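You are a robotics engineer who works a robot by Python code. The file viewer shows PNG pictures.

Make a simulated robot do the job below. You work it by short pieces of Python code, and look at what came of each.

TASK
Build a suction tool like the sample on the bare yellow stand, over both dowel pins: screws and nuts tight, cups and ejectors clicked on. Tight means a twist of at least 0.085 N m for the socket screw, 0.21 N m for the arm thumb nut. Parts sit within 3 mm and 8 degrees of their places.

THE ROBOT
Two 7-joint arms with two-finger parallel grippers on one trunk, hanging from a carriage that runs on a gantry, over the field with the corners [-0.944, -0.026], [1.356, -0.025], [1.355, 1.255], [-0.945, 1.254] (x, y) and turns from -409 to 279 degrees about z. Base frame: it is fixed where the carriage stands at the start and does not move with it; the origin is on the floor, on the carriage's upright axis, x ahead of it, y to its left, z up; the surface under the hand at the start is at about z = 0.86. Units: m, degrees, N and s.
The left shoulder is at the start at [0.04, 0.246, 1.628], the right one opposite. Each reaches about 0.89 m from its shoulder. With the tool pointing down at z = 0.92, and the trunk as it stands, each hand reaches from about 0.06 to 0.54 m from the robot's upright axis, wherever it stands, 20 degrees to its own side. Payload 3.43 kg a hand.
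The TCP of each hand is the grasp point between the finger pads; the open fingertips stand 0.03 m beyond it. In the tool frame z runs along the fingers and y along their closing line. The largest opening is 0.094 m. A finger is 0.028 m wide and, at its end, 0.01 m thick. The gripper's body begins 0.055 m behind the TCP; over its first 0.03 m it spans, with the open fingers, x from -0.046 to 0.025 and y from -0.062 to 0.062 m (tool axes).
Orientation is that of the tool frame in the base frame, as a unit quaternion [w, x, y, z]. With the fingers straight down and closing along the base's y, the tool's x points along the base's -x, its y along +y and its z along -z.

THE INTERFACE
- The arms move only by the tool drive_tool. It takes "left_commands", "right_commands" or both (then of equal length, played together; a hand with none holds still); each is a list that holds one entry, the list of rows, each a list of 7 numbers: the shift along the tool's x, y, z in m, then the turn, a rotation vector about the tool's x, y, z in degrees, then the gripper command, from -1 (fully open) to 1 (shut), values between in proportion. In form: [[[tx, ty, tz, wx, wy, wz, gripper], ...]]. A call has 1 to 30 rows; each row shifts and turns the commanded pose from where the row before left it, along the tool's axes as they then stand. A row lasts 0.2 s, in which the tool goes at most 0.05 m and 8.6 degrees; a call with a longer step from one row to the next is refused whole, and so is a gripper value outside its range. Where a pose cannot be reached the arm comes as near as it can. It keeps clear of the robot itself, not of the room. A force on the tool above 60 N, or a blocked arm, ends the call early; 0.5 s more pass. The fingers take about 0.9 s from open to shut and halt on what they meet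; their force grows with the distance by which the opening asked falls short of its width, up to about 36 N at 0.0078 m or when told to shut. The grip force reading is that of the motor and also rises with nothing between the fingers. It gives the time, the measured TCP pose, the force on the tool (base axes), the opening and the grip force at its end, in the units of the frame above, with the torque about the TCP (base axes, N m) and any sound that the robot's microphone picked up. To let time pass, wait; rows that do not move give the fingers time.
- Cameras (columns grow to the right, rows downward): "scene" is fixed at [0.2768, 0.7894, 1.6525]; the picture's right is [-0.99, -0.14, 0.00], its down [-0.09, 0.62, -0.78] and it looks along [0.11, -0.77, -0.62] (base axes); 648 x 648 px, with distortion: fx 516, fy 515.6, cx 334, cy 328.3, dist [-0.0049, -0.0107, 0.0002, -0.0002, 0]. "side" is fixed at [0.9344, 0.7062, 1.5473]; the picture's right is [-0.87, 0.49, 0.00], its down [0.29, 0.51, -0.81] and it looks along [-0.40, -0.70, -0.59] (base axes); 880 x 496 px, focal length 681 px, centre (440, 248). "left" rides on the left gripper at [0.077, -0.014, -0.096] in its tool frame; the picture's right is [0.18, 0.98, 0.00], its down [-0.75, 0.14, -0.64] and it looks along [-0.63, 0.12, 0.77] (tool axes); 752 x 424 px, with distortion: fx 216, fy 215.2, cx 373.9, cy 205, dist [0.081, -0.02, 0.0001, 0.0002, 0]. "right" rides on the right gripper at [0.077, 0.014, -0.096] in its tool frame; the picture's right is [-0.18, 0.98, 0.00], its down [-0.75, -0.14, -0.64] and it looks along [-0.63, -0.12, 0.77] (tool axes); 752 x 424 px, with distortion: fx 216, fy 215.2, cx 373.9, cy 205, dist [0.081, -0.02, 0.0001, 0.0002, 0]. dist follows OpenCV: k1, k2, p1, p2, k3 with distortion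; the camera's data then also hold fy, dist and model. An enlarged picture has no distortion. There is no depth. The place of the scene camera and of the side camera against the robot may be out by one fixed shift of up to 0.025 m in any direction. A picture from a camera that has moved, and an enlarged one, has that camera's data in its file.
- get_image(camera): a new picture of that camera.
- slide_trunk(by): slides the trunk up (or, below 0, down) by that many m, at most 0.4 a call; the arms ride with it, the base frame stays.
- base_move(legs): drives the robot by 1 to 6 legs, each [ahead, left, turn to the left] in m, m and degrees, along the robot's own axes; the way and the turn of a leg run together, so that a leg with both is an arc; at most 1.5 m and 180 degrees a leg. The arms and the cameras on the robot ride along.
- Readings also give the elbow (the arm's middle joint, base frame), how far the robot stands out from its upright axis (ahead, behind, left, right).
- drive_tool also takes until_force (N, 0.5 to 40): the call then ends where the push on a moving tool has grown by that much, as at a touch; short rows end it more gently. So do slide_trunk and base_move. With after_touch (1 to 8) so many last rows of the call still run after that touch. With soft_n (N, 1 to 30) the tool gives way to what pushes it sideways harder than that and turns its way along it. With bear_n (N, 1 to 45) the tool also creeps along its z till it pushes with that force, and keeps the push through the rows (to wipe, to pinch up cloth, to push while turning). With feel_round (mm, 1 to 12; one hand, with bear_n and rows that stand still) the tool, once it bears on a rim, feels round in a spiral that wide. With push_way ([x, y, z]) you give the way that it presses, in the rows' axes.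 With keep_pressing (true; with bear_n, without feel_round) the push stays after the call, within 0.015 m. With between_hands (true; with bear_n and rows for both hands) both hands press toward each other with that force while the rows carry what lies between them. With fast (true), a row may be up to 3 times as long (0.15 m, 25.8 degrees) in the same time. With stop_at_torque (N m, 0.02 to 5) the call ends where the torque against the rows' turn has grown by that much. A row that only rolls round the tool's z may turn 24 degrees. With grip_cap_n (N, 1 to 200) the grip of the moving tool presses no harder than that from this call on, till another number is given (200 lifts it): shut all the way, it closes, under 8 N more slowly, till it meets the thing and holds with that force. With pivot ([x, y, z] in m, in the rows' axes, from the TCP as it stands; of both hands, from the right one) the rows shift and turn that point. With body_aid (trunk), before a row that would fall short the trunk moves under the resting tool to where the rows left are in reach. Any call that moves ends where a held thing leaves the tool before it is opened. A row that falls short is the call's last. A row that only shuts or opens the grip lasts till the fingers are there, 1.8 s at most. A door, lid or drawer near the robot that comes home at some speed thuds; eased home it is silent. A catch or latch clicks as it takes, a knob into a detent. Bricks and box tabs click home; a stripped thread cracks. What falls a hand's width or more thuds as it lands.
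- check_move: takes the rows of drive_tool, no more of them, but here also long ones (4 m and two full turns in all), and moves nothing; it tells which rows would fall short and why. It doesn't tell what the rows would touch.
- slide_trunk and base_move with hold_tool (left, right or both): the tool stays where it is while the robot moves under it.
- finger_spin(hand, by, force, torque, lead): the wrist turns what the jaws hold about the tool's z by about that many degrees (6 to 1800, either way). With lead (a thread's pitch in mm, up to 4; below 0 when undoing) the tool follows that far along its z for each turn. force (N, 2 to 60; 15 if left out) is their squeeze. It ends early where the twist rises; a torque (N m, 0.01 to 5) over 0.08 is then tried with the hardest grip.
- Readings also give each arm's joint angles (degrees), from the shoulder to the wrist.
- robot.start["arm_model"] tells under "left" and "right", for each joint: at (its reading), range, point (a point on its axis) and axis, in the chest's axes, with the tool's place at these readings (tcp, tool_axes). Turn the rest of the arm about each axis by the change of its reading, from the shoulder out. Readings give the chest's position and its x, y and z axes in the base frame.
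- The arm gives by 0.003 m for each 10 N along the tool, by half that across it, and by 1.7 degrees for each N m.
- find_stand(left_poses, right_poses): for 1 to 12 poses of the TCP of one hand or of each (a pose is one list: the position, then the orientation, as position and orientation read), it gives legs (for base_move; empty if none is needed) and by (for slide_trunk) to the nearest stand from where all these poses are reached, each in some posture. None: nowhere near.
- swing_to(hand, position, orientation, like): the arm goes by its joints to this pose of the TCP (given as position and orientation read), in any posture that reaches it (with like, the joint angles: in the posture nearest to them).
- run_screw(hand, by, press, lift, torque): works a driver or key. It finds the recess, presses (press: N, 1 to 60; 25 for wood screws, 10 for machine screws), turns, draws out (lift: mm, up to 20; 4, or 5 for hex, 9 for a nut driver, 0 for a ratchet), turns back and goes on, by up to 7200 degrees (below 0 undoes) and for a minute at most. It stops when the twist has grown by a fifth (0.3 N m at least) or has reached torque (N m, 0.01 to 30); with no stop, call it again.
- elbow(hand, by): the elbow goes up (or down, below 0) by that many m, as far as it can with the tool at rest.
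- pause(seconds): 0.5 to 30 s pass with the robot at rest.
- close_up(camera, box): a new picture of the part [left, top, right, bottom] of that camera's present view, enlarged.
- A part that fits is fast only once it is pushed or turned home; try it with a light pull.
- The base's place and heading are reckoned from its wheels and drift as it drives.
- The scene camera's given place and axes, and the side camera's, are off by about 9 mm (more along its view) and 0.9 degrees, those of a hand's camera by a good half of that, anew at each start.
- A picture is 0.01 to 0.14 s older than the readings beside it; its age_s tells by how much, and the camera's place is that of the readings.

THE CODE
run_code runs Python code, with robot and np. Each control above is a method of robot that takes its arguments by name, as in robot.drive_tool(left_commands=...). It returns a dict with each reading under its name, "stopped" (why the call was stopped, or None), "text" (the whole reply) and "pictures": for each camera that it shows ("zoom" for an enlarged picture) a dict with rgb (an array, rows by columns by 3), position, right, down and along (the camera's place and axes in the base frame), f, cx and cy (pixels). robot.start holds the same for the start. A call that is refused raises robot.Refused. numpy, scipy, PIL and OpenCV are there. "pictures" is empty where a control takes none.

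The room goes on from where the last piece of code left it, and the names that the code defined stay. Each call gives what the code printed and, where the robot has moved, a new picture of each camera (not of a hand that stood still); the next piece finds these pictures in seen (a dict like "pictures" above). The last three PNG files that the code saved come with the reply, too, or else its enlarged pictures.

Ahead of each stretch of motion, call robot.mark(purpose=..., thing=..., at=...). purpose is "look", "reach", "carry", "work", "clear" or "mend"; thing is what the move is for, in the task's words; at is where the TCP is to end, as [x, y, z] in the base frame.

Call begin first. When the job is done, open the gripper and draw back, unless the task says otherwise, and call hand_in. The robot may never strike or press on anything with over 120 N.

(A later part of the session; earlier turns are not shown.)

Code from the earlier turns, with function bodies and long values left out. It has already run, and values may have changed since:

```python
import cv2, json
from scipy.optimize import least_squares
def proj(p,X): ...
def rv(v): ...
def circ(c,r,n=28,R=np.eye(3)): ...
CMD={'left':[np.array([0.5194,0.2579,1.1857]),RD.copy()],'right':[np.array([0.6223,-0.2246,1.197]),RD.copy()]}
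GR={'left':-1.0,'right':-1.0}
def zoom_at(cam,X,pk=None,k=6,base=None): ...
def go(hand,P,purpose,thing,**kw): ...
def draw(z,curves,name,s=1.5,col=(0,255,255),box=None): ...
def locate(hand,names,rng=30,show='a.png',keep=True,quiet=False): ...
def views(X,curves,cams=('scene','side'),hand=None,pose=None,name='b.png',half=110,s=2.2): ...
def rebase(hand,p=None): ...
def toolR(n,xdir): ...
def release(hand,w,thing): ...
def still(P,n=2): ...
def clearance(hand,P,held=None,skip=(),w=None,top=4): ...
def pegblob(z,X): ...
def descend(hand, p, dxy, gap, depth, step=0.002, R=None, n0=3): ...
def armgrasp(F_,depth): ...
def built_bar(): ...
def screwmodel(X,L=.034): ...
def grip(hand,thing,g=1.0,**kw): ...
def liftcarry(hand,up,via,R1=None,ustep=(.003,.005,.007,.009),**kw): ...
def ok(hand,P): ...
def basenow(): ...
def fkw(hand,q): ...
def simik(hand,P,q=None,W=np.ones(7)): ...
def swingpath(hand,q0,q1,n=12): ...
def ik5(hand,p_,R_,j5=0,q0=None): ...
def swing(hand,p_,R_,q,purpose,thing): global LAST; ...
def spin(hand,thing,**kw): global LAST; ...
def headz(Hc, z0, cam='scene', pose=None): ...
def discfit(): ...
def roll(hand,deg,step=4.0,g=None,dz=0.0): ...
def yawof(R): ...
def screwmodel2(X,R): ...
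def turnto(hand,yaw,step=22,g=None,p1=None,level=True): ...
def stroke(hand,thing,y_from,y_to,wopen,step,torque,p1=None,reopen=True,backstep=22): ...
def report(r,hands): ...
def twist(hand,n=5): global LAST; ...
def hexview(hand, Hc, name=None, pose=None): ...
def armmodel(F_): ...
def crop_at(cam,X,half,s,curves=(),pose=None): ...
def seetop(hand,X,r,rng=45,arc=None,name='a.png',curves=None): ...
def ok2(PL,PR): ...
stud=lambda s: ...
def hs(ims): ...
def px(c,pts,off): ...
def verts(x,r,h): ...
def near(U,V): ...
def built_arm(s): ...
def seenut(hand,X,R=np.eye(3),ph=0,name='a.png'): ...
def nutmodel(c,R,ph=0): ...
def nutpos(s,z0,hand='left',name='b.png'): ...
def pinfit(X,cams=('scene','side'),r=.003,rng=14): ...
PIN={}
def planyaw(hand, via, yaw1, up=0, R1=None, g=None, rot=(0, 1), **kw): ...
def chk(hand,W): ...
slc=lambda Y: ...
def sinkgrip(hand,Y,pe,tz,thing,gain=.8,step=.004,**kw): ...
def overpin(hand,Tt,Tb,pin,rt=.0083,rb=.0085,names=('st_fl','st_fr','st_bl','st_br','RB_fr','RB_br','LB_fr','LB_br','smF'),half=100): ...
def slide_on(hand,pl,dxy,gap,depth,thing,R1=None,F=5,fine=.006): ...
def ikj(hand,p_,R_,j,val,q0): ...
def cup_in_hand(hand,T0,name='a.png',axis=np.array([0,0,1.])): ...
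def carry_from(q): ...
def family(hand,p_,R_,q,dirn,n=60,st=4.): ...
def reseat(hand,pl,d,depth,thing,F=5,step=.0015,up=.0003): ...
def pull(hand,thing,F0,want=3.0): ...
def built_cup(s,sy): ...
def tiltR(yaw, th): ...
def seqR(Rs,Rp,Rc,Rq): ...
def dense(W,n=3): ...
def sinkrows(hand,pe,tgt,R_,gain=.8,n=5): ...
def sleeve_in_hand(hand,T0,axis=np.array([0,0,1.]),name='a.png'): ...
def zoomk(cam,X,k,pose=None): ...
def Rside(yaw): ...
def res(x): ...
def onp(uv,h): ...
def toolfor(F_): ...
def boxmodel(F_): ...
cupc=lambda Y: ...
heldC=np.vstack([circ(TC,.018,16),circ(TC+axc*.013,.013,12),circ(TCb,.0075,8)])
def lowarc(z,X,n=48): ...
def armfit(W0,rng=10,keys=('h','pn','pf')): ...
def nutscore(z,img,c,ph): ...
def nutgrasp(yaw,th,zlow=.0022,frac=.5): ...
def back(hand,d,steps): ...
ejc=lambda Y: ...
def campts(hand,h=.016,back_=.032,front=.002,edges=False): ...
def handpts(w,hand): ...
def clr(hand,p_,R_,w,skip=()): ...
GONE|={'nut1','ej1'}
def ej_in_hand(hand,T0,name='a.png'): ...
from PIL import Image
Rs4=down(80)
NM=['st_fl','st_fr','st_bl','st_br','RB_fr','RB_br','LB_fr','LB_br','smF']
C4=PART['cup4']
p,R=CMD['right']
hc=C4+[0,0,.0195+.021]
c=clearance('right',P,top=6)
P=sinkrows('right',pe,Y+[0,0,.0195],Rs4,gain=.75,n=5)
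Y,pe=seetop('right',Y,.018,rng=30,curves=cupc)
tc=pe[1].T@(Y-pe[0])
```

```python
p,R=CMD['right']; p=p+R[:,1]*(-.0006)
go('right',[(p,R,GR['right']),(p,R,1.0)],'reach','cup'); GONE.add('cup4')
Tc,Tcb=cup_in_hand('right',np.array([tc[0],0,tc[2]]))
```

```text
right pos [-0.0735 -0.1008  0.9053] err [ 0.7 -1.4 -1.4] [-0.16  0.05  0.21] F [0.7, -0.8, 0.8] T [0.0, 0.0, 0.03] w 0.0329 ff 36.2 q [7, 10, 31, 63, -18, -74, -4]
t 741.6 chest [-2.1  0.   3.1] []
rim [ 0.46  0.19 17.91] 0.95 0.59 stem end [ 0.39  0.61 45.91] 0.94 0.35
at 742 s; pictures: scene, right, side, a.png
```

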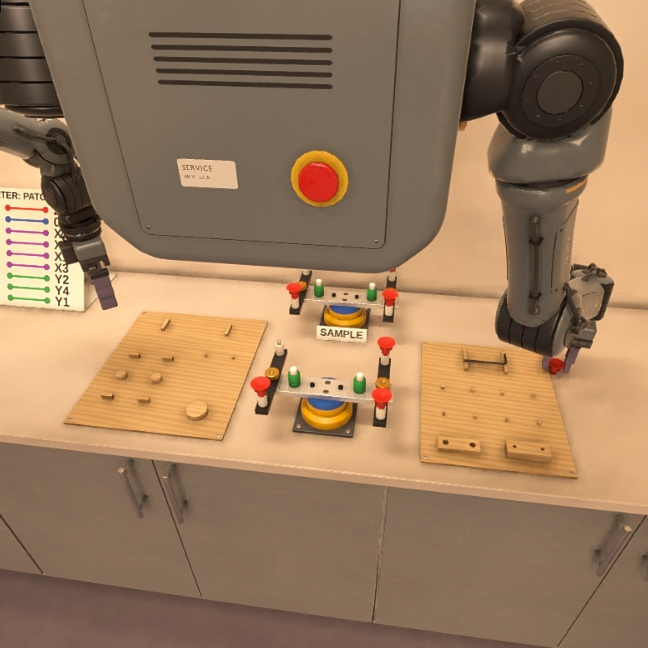

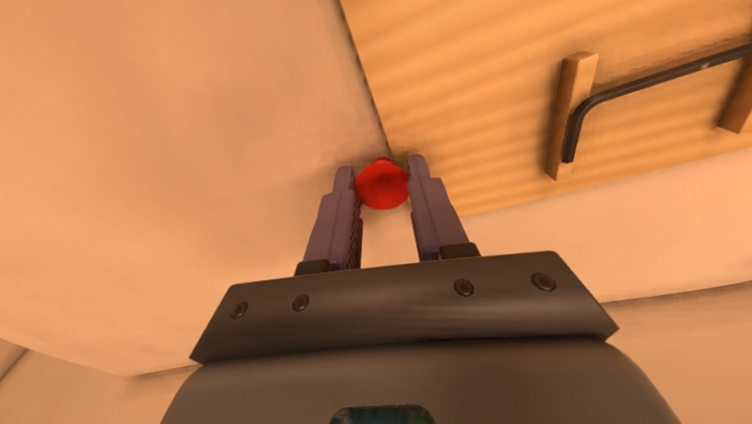

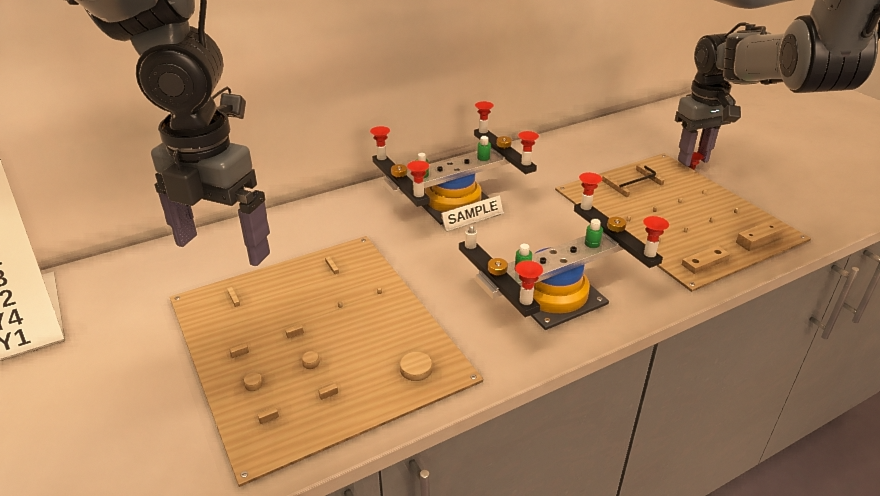

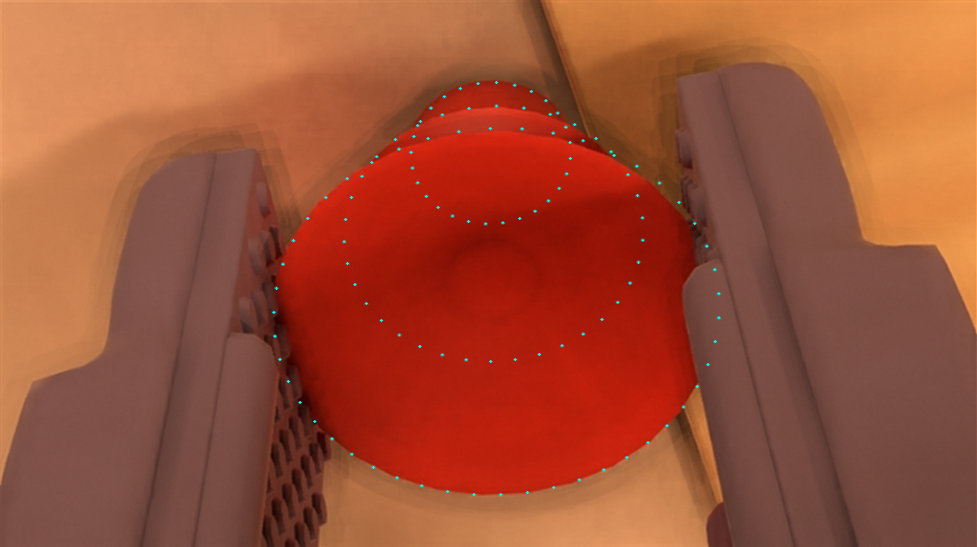

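```python
pin=PIN[1,-1]; hov=pin+[0,0,.009]-Rs4@Tcb
p,R=CMD['right']
P=still(liftcarry('right',.015,[p+[.005,.001,.075],np.r_[.20,-.045,1.082],np.r_[hov[:2],1.082],hov],Rs4,r=.05))
c=clearance('right',P,held=heldC,skip=('table','RB'),top=6)
print(simik('right',P).round(0)[::4])
if c>.003 and ok('right',P):
    go('right',P,'carry','cup')
    Tc,Tcb=cup_in_hand('right',Tc)
    pl,B=overpin('right',Tc,Tcb,pin,rt=.018,rb=.0077)
```

```text
24 rows; clearance mm: [('apin1-1', np.float64(9.8), 21), ('sl1-1', np.float64(20.5), 21), ('mycup-1-1', np.float64(40.5), 14), ('myarm1', np.float64(45.1), 21), ('mycupb-1-1', np.float64(51.3), 14), ('nut1b', np.float64(62.8), 21)]
[[   7.   10.   31.   64.  -19.  -75.   -4.]
 [   5.    6.   35.   78.  -22.  -85.   -3.]
 [  -6.   -6.   22.  106.  -20.  -98.    8.]
 [ -14.   -4.   -4.  118.  -19. -105.   32.]
 [  -7.   -1.  -33.  110.  -18. -106.   60.]
 [   2.   -6.  -49.   92.  -15.  -99.   75.]]
24 every row is in reach
right pos [0.5116 0.013  1.039 ] err [-1.6  2.5  2.9] [-0.07  0.09 -0.22] F [0.08, -0.49, -0.28] T [-0.02, -0.01, 0.0] w 0.0323 ff 36.3 q [2, -6, -49, 92, -16, -98, 76]
t 746.5 chest [-2.1  0.   3.2] []
rim [ 0.36  2.37 17.91] 0.53 0.13 stem end [ 0.53  4.83 45.91] 0.82 0.22
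R70 used {'st_fr': 0.4, 'st_bl': 0.6, 'st_br': 1.7, 'RB_br': 0.1, 'LB_br': 0.2} 
  true [0.5115 0.0129 1.039 ] vs read [-0.1 -0.1  0. ] vs cmd [-1.66  2.38  2.91] [-0.07 -0.05 -0.26]
bottom vs pin [ 2.56  1.71 11.91]
at 747 s; pictures: scene, right, side, a.png, b.png
```

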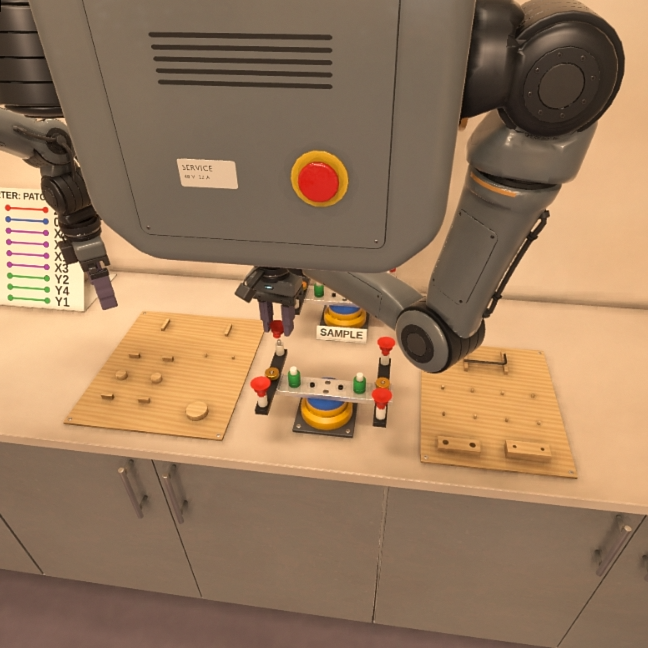

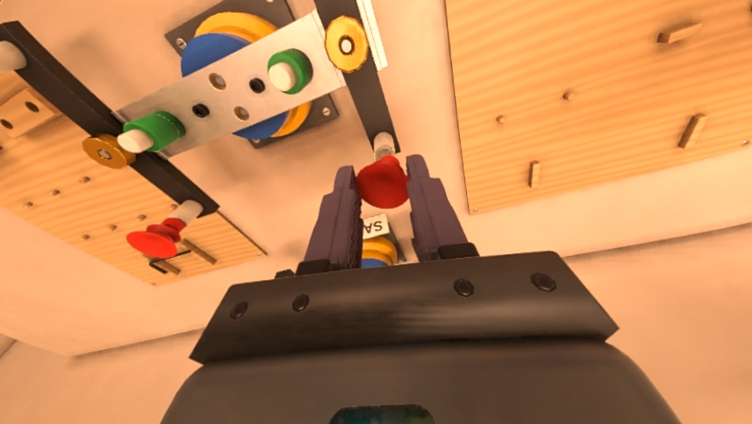

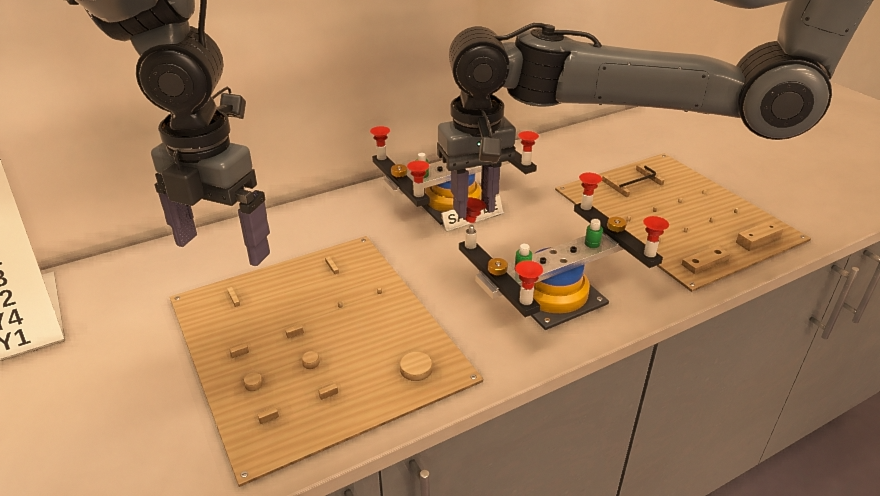

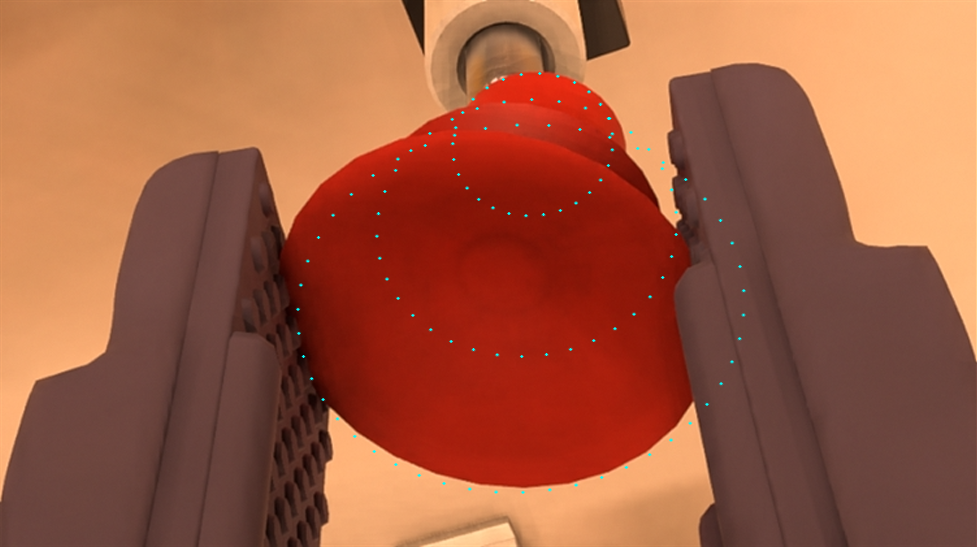

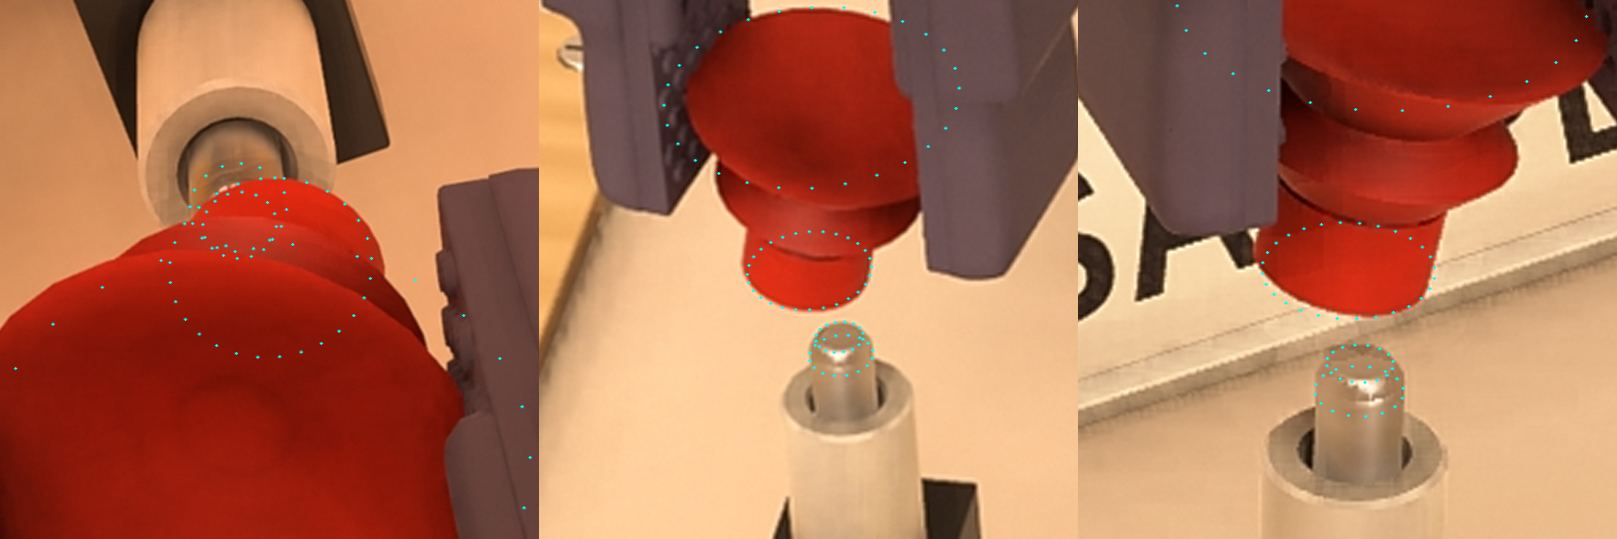

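```python
def redmask(rgb):
    a=rgb.astype(float); return ((a[...,0]>55)&(a[...,1]<.36*a[...,0])&(a[...,2]<.36*a[...,0])).astype(np.uint8)
def outline(z,uvc,rad):
    rgb=z['rgb']; m=redmask(rgb); m=cv2.morphologyEx(m,cv2.MORPH_CLOSE,np.ones((5,5),np.uint8))
    n,lab,st,cen=cv2.connectedComponentsWithStats(m); k=lab[int(uvc[1]),int(uvc[0])]
    m=(lab==k).astype(np.uint8); c=max(cv2.findContours(m,cv2.RETR_EXTERNAL,cv2.CHAIN_APPROX_NONE)[0],key=len)[:,0].astype(float)
    out=[]; a=rgb.astype(float); H,W=m.shape
    for i in range(0,len(c),4):
        t=c[(i+4)%len(c)]-c[i-4]; t/=np.linalg.norm(t)+1e-9; nn=np.array([-t[1],t[0]])
        q=c[i]+nn*5
        if not(0<=q[0]<W and 0<=q[1]<H): continue
        if m[int(q[1]),int(q[0])]: nn=-nn; q=c[i]+nn*5
        if not(0<=q[0]<W and 0<=q[1]<H): continue
        if a[int(q[1]),int(q[0])].sum()>330: out.append(c[i]+nn*.5)
    return np.array(out)
PROF=[(0,.018),(.0008,.018),(.009,.0088),(.0128,.013),(.0138,.013),(.019,.0075),(.0191,.0075),(.028,.0075)]
def cupcirc(T,ax,prof):
    Rc=toolR(-ax,[1,0,0]); return [circ(T+ax*d,r,48,Rc) for d,r in prof]
def silres(z,pts,C):
    U=[np.array([proj(z,X) for X in c]) if False else proj(z,c) for c in C]
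    hs_=[cv2.convexHull(np.vstack([U[i],U[i+1]]).astype(np.float32)) for i in range(len(U)-1)]
    return np.array([max(cv2.pointPolygonTest(h,(float(p[0]),float(p[1])),True) for h in hs_) for p in pts])
def cupfit(hand,pl,T0,ax0,prof=PROF,name='a.png',free=False):
    Tw=pl[0]+pl[1]@T0; aw=pl[1]@ax0; mid=Tw+aw*.012; V=[]
    for c in (hand,'scene','side'):
        z=zoom_at(c,mid,pl if c==hand else None); pts=outline(z,proj(z,Tw+aw*.004),0)
        sc=z['f']/np.linalg.norm(mid-z['position'])/1000; V.append((c,z,pts,sc))
    def un(x):
        ax=np.array([x[3],x[4],1.]); ax/=np.linalg.norm(ax); return x[:3],ax
    def res(x):
        T,ax=un(x); r=[]
        for j,(c,z,pts,sc) in enumerate(V):
            sh=np.zeros(3) if j==0 else np.array(z['right'])*x[3+2*j]+np.array(z['down'])*x[4+2*j]
            r+=list(silres(z,pts,cupcirc(pl[0]+pl[1]@T+sh,pl[1]@ax,prof))/sc/.15)
        return np.r_[r,x[5:9]/.0003*4]
    x0=np.r_[T0,ax0[:2]/ax0[2],np.zeros(4)]
    st=np.r_[[1e-4]*3,[3e-3]*2,[1e-4]*4]
    def jac(x): 
        return np.stack([(res(x+np.eye(9)[i]*st[i])-res(x-np.eye(9)[i]*st[i]))/(2*st[i]) for i in range(9)],1)
    s=least_squares(res,x0,jac=jac,loss='soft_l1',x_scale=st*10,max_nfev=25); T,ax=un(s.x)
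    print('rim',(T*1000).round(2),'axis',ax.round(3),'tilt deg',np.degrees(np.arctan(ax[:2]/ax[2])).round(1),'stem end',((T+ax*.028)*1000).round(2),'rms mm',round(.15*np.sqrt(np.mean(s.fun**2)),3),[len(v[2]) for v in V],(s.x[5:]*1000).round(2))
    if name:
        ims=[]
        for j,(c,z,pts,sc) in enumerate(V):
            sh=np.zeros(3) if j==0 else np.array(z['right'])*s.x[3+2*j]+np.array(z['down'])*s.x[4+2*j]
            C=cupcirc(pl[0]+pl[1]@T+sh,pl[1]@ax,[prof[0],prof[3],prof[-1]]); z2=dict(z); im=z['rgb'].copy()
            for p in pts: im[int(p[1]),int(p[0])]=(0,0,255)
            z2['rgb']=im; uv=proj(z,mid); h=26*sc; t=draw(z2,C,None,s=270/h,box=(uv[0]-h,uv[1]-h,uv[0]+h,uv[1]+h)); 
            ims.append(np.array(Image.fromarray(t).resize((536,536))))
        Image.fromarray(np.hstack(ims)).save(name)
    return T,ax
Tt,axc=cupfit('right',pl,np.array([.0004,.0003,.018]),np.array([0.02,.17,.985]))
```

```text
rim [-0.63 -0.43 19.4 ] axis [0.037 0.22  0.975] tilt deg [ 2.2 12.7] stem end [ 0.42  5.73 46.69] rms mm 0.211 [144, 43, 55] [ 0.1  -0.29  0.07 -0.53]
at 747 s; pictures: a.png
```

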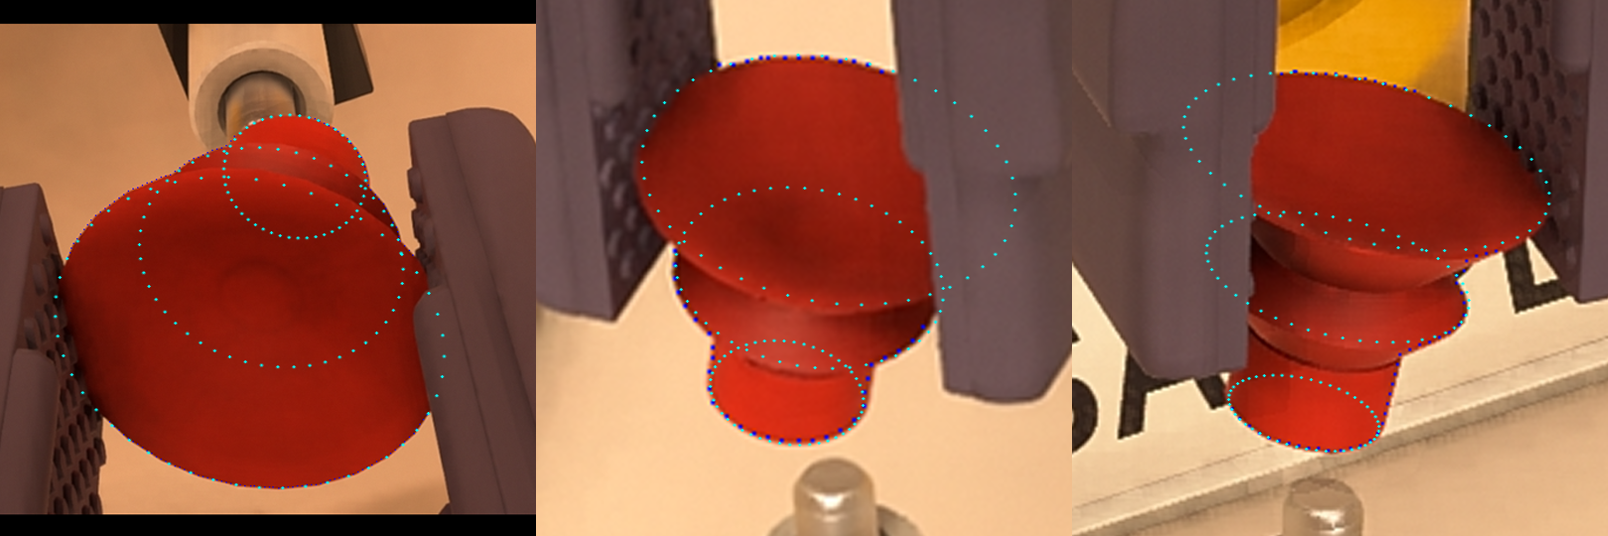

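```python
g_=robot.get_image(camera='right'); print(g_['text'][:200])
def upright(pl,ax):
    aw=pl[1]@ax; v=np.cross(aw,[0,0,-1.]); w=v/np.linalg.norm(v)*np.arcsin(np.linalg.norm(v)); return w
w=upright(pl,axc); print(np.degrees(w))
Tcb=Tt+axc*.028; B=pl[0]+pl[1]@Tcb; print('stem vs pin',(B-pin)*1000)
rebase('right',pl[0]); p0,R0=CMD['right']; Bc=p0+R0@Tcb
Bt=Bc+(pin+[0,0,.005]-B)
P=[]
for a in(.2,.5,.8,1,1):
    R_=rv(w*a)@R0; P.append((Bc+(Bt-Bc)*a-R_@Tcb,R_,1.0))
PP=P+[(P[-1][0]-[0,0,.018],P[-1][1],1.0)]
ok('right',PP); print(simik('right',PP).round(0)); clearance('right',PP,w=.033,top=5)
```

```text
taken
[ 0.20855572 12.93136709  0.        ]
stem vs pin [ 3.42109625  1.43553164 11.13333707]
6 every row is in reach
[[   4.   -6.  -51.   90.  -15.  -99.   77.]
 [   6.   -7.  -54.   87.  -15. -102.   79.]
 [   8.   -9.  -56.   83.  -14. -104.   80.]
 [  10.  -10.  -57.   81.  -14. -106.   81.]
 [  10.  -10.  -57.   81.  -14. -106.   81.]
 [  10.   -9.  -58.   78.  -14. -103.   81.]]
6 rows; clearance mm: [('apin1-1', np.float64(10.3), 5), ('sl1-1', np.float64(13.6), 5), ('myarm1', np.float64(36.5), 5), ('nut1b', np.float64(51.7), 5), ('ejt1', np.float64(52.6), 5)]
at 747 s; pictures: scene, side
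```

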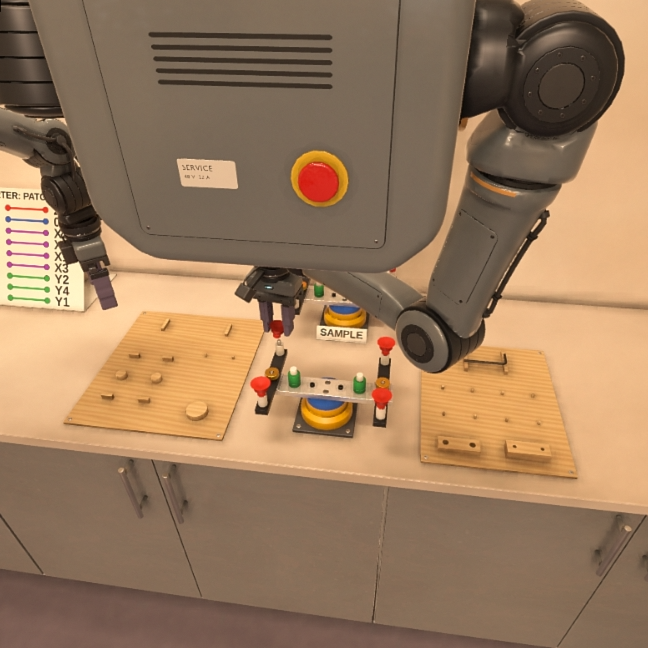

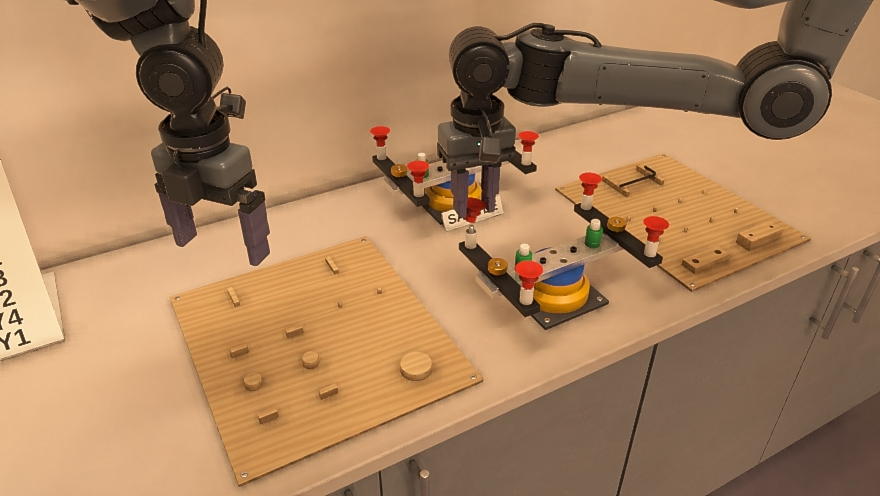

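```python
r=go('right',P,'mend','cup',until_force=5)
pl=locate('right',NM,show=None)
Tt,axc=cupfit('right',pl,Tt,axc)
Tcb=Tt+axc*.028; B=pl[0]+pl[1]@Tcb; print('stem vs pin',((B-pin)*1000).round(2),'lean left',np.degrees(upright(pl,axc)).round(1))
views(B,[circ(B,.0077),circ(pin,.003,16),circ(pin-[0,0,.003],.004,16)],hand='right',pose=pl,half=100,s=2.7)
```

```text
right pos [0.5201 0.0095 1.029 ] err [ 1.4 -1.8 -4. ] [0.05 0.01 0.27] F [1.2, 0.7, -0.4] T [0.0, -0.01, -0.02] w 0.0323 ff 35.7 q [11, -9, -60, 81, -4, -105, 74]
t 748.4 chest [-2.   0.   2.6] []
R71 used {'st_bl': 0.5, 'RB_fr': 0.3, 'RB_br': 0.2, 'LB_br': 0.3} 
  true [0.5191 0.01   1.03  ] vs read [-1.   0.4  1. ] vs cmd [ 0.38 -1.36 -2.95] [ 0.1  -0.12  0.18]
rim [-0.63 -0.48 19.24] axis [0.042 0.225 0.973] tilt deg [ 2.5 13. ] stem end [ 0.56  5.82 46.5 ] rms mm 0.189 [142, 34, 63] [-0.01 -0.19 -0.14 -0.19]
stem vs pin [ 0.6  -1.08  2.19] lean left [-0.5  0.4  0. ]
at 748 s; pictures: scene, right, side, a.png, b.png
```

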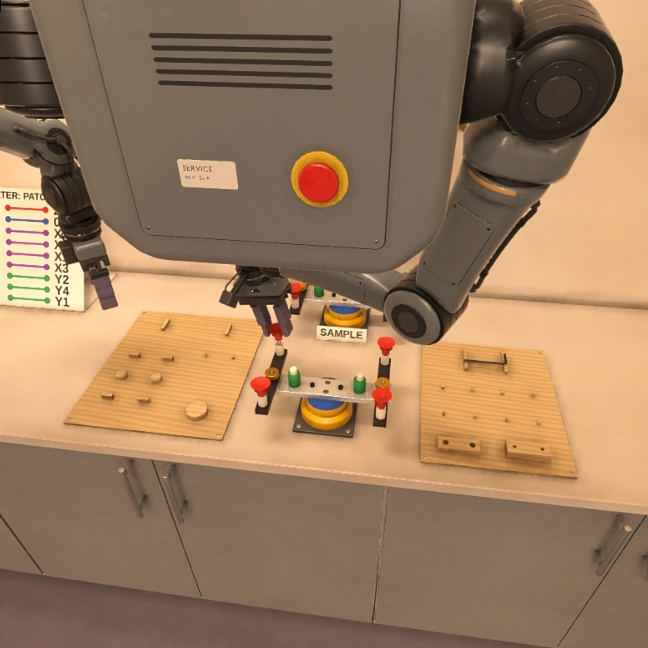

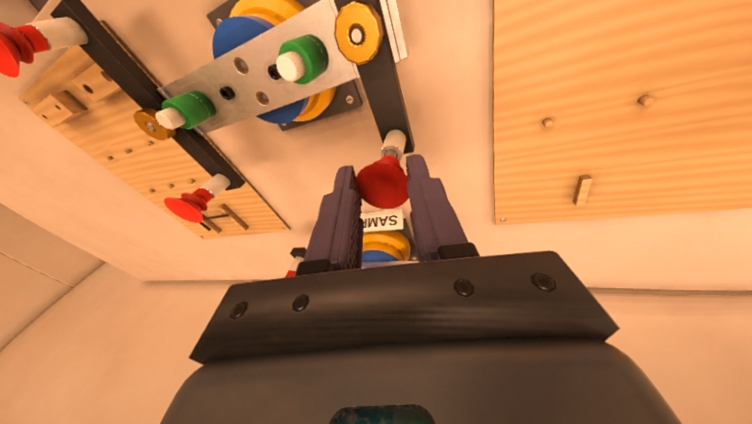

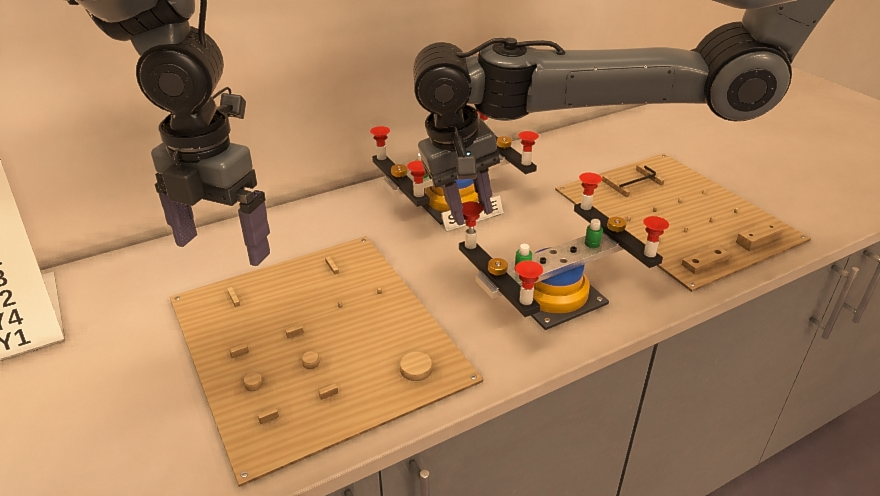

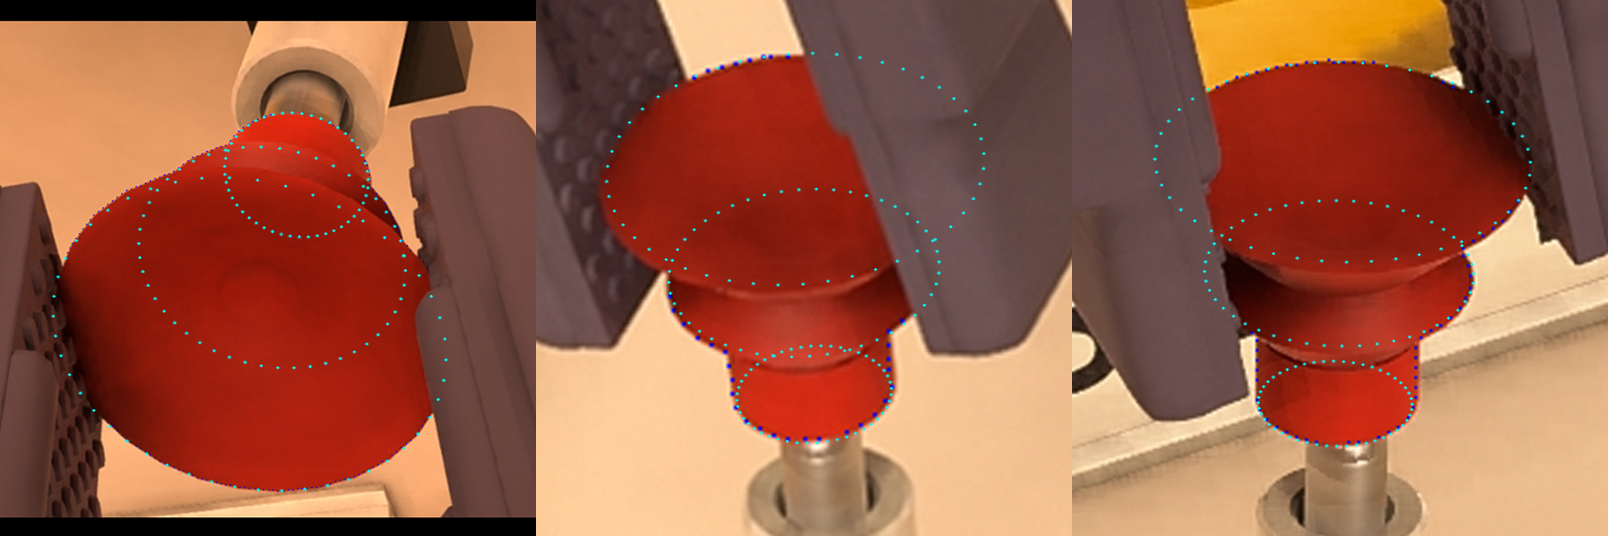

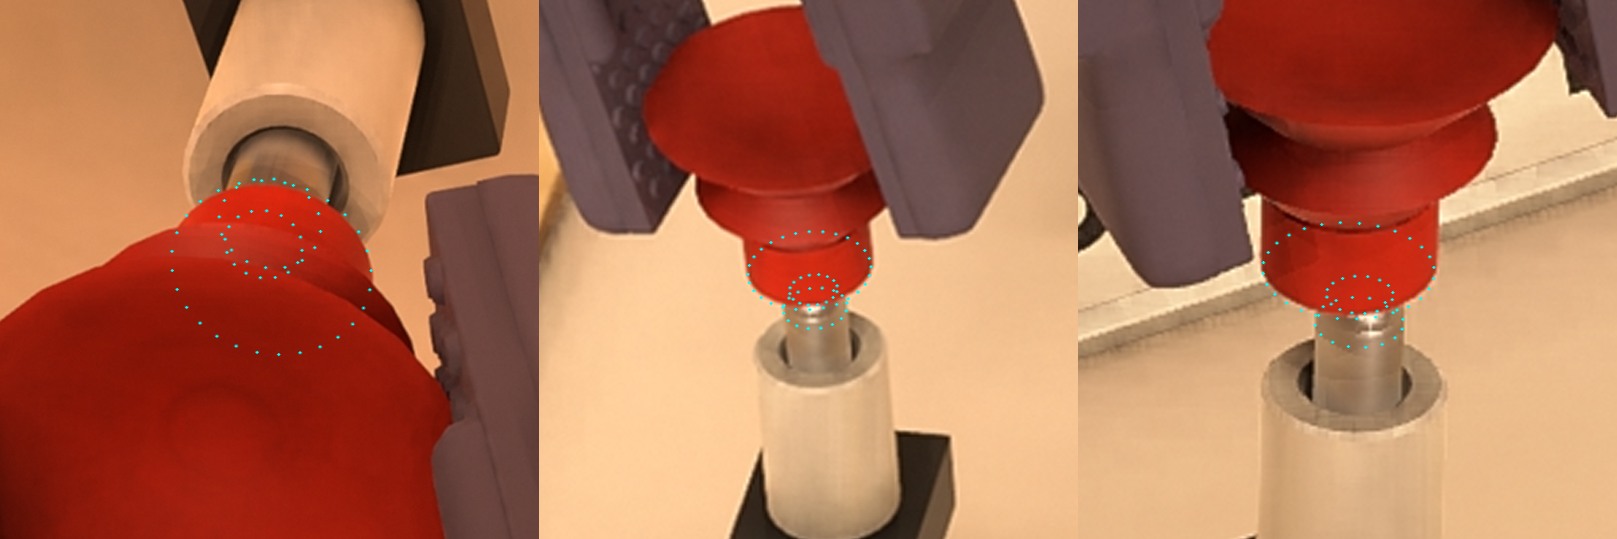

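```python
d=(pin-B)[:2]*.75
r=slide_on('right',pl,d,(B-pin)[2],.0140,'cup',F=7,fine=.02)
pl=locate('right',NM,show=None)
Tt2,axc2=cupfit('right',pl,Tt,axc,name=None)
B=pl[0]+pl[1]@(Tt2+axc2*.028); print('stem vs pin',((B-pin)*1000).round(2),'lean left',np.degrees(upright(pl,axc2)).round(1))
views(B,[circ(B,.0077),circ(pin,.003,16)],hand='right',pose=pl,half=120,s=2.2)
```

```text
STOPPED: stopped in row 8 (right hand): the force on the tool changed by as much as was asked; the commanded pose now lies on the row's line, as far along as t
right pos [0.5184 0.0093 1.0264] err [-0.2 -1.4 12.6] [ 0.36 -0.18  0.24] F [0.2, 2.2, 0.9] T [0.12, 0.01, 0.02] w 0.0323 ff 36.1 q [11, -8, -60, 80, -4, -105, 73]
t 750.4 chest [-2.   0.2  2.6] []
R72 used {'st_bl': 0.2, 'RB_fr': 0.3, 'RB_br': 0.6, 'LB_br': 0.1} 
  true [0.5189 0.01   1.0265] vs read [0.5 0.7 0.1] vs cmd [ 0.26 -0.75 12.61] [ 0.25 -0.18  0.17]
rim [-0.62 -0.5  19.33] axis [0.043 0.227 0.973] tilt deg [ 2.6 13.1] stem end [ 0.6   5.86 46.57] rms mm 0.172 [132, 35, 60] [-0.02 -0.19 -0.1  -0.24]
stem vs pin [ 0.47 -0.87 -1.47] lean left [-0.6  0.6  0. ]
at 750 s; pictures: scene, right, side, b.png
```

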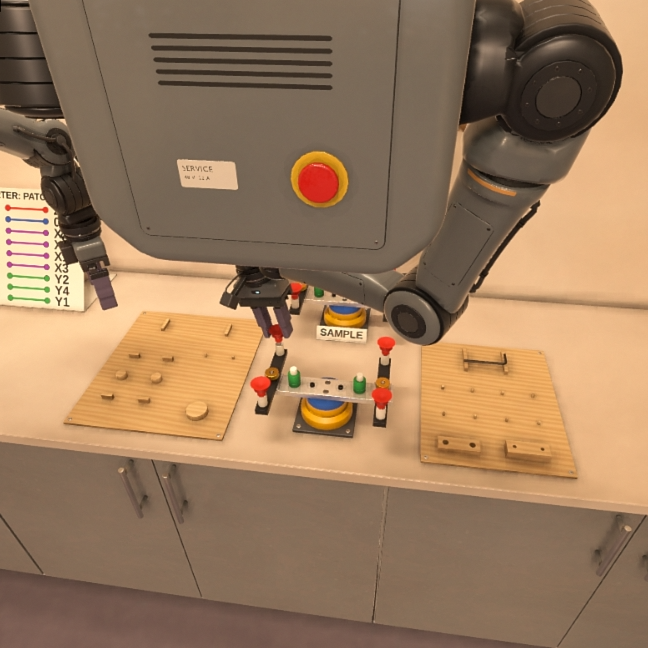

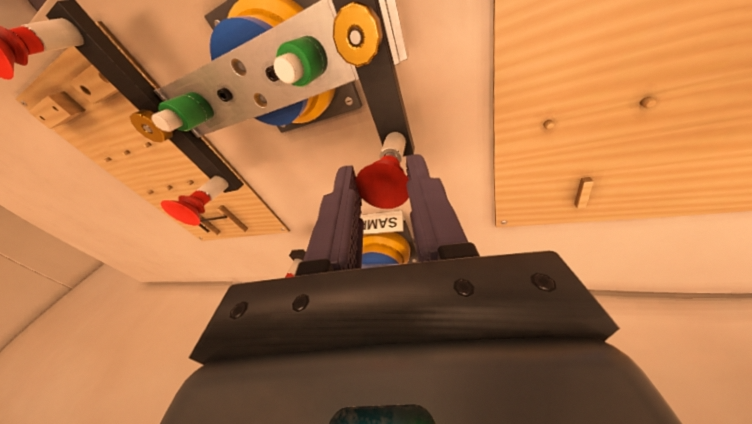

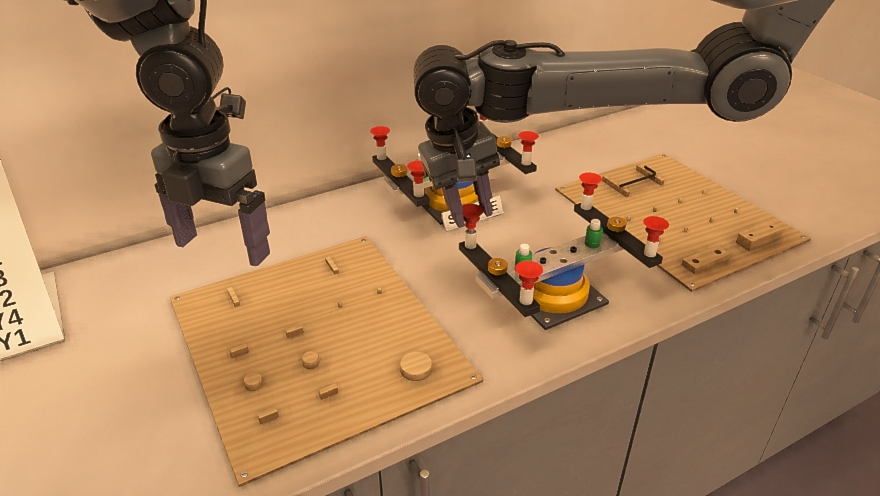

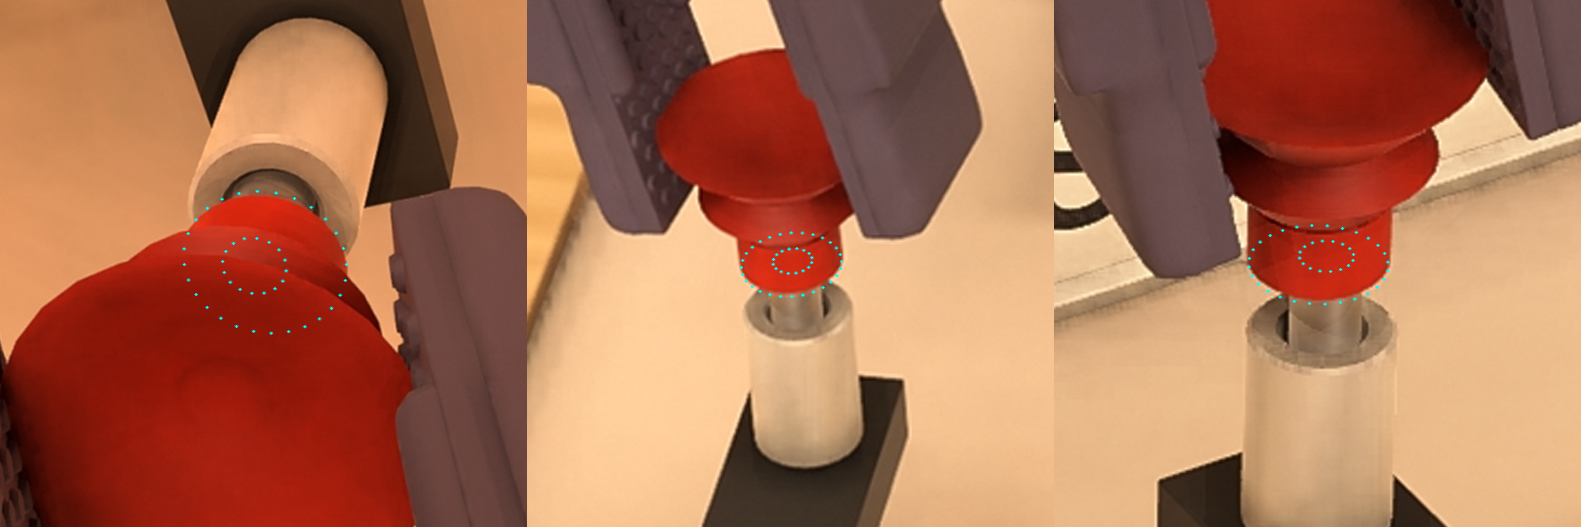

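```python
r=reseat('right',pl,np.array([-.0004,.0011]),.0125,'cup',F=7)
pl=locate('right',NM,show=None)
Tt2,axc2=cupfit('right',pl,Tt2,axc2,name=None)
B=pl[0]+pl[1]@(Tt2+axc2*.028); print('stem vs pin',((B-pin)*1000).round(2),'lean left',np.degrees(upright(pl,axc2)).round(1))
views(B,[circ(B,.0077),circ(pin,.003,16)],hand='right',pose=pl,half=120,s=2.2)
```

```text
STOPPED: stopped in row 12 (right hand): the force on the tool changed by as much as was asked; the commanded pose now lies on the row's line, as far along as 
right pos [0.5172 0.0113 1.018 ] err [-1.3  0.2  4. ] [ 0.11 -0.24  0.27] F [-0.7, -1.2, 0.7] T [0.02, -0.08, -0.06] w 0.0326 ff 35.8 q [11, -8, -60, 80, -4, -103, 73]
t 753.4 chest [-2.1 -0.1  2.6] ['heard: snap']
R73 used {'st_bl': 0.4, 'RB_fr': 0.2, 'RB_br': 0.3, 'LB_br': 0.2} 
  true [0.5181 0.0107 1.0181] vs read [ 0.9 -0.6  0.1] vs cmd [-0.38 -0.44  4.12] [ 0.18 -0.32  0.16]
rim [-0.67 -0.44 19.43] axis [0.061 0.227 0.972] tilt deg [ 3.6 13.1] stem end [ 1.05  5.91 46.65] rms mm 0.188 [150, 36, 70] [-0.07 -0.24 -0.25 -0.13]
stem vs pin [-0.08  0.17 -9.96] lean left [-1.6  0.9  0. ]
at 753 s; pictures: scene, right, side, b.png
```

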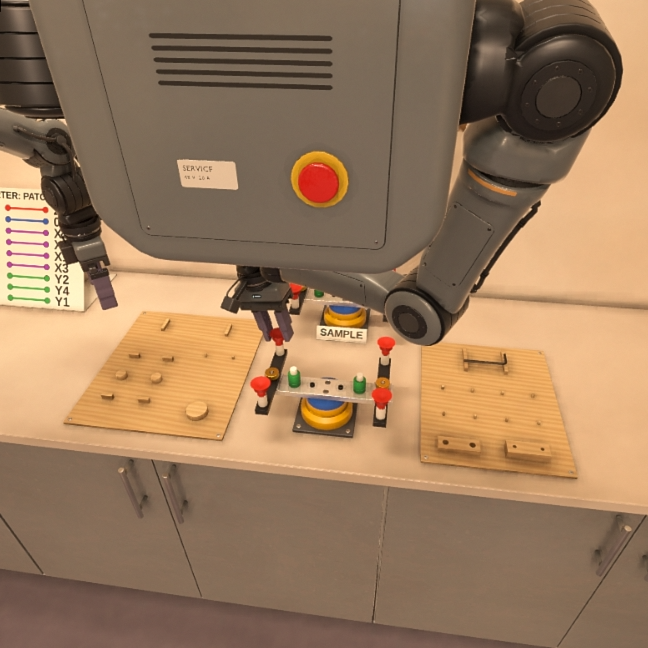

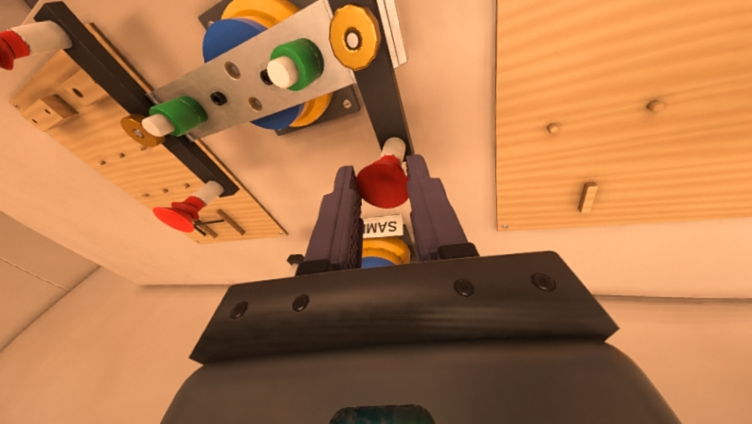

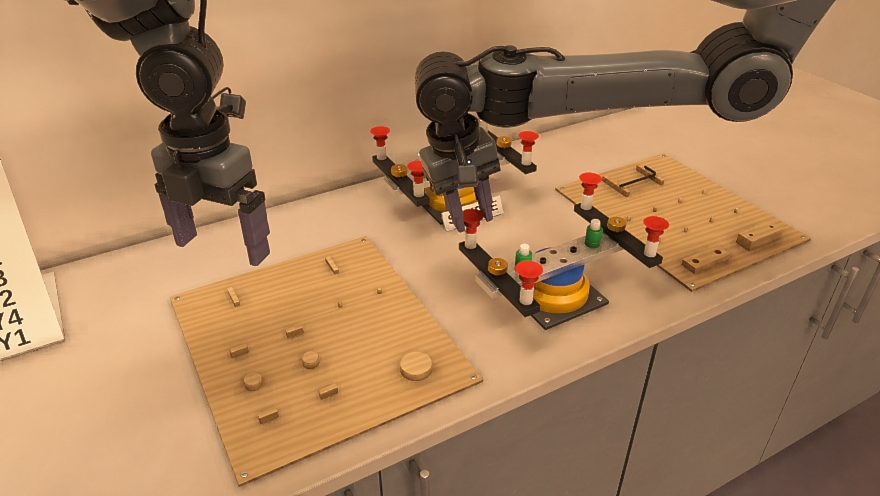

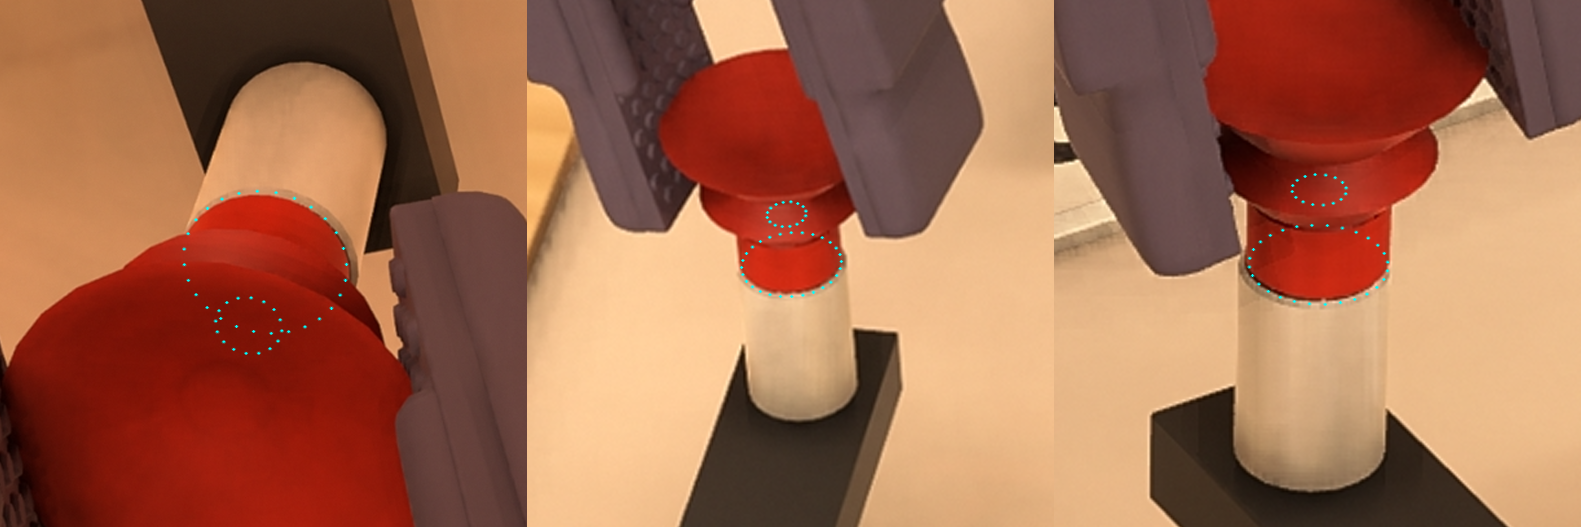

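```python
rebase('right')
r=pull('right','cup',.7,4.8)
built_cup(1,-1)
```

```text
right pos [0.5171 0.0112 1.018 ] err [-0.1 -0.1 -1.6] [ 0.11 -0.24  0.27] F [0.28, -0.67, -2.98] T [0.05, -0.13, 0.02] w 0.0326 ff 35.8 q [11, -8, -60, 80, -4, -103, 73]
t 754.3 chest [-2.1  0.   2.6] []
asked up 1.65 rose 0.0
at 754 s; pictures: scene, side
```

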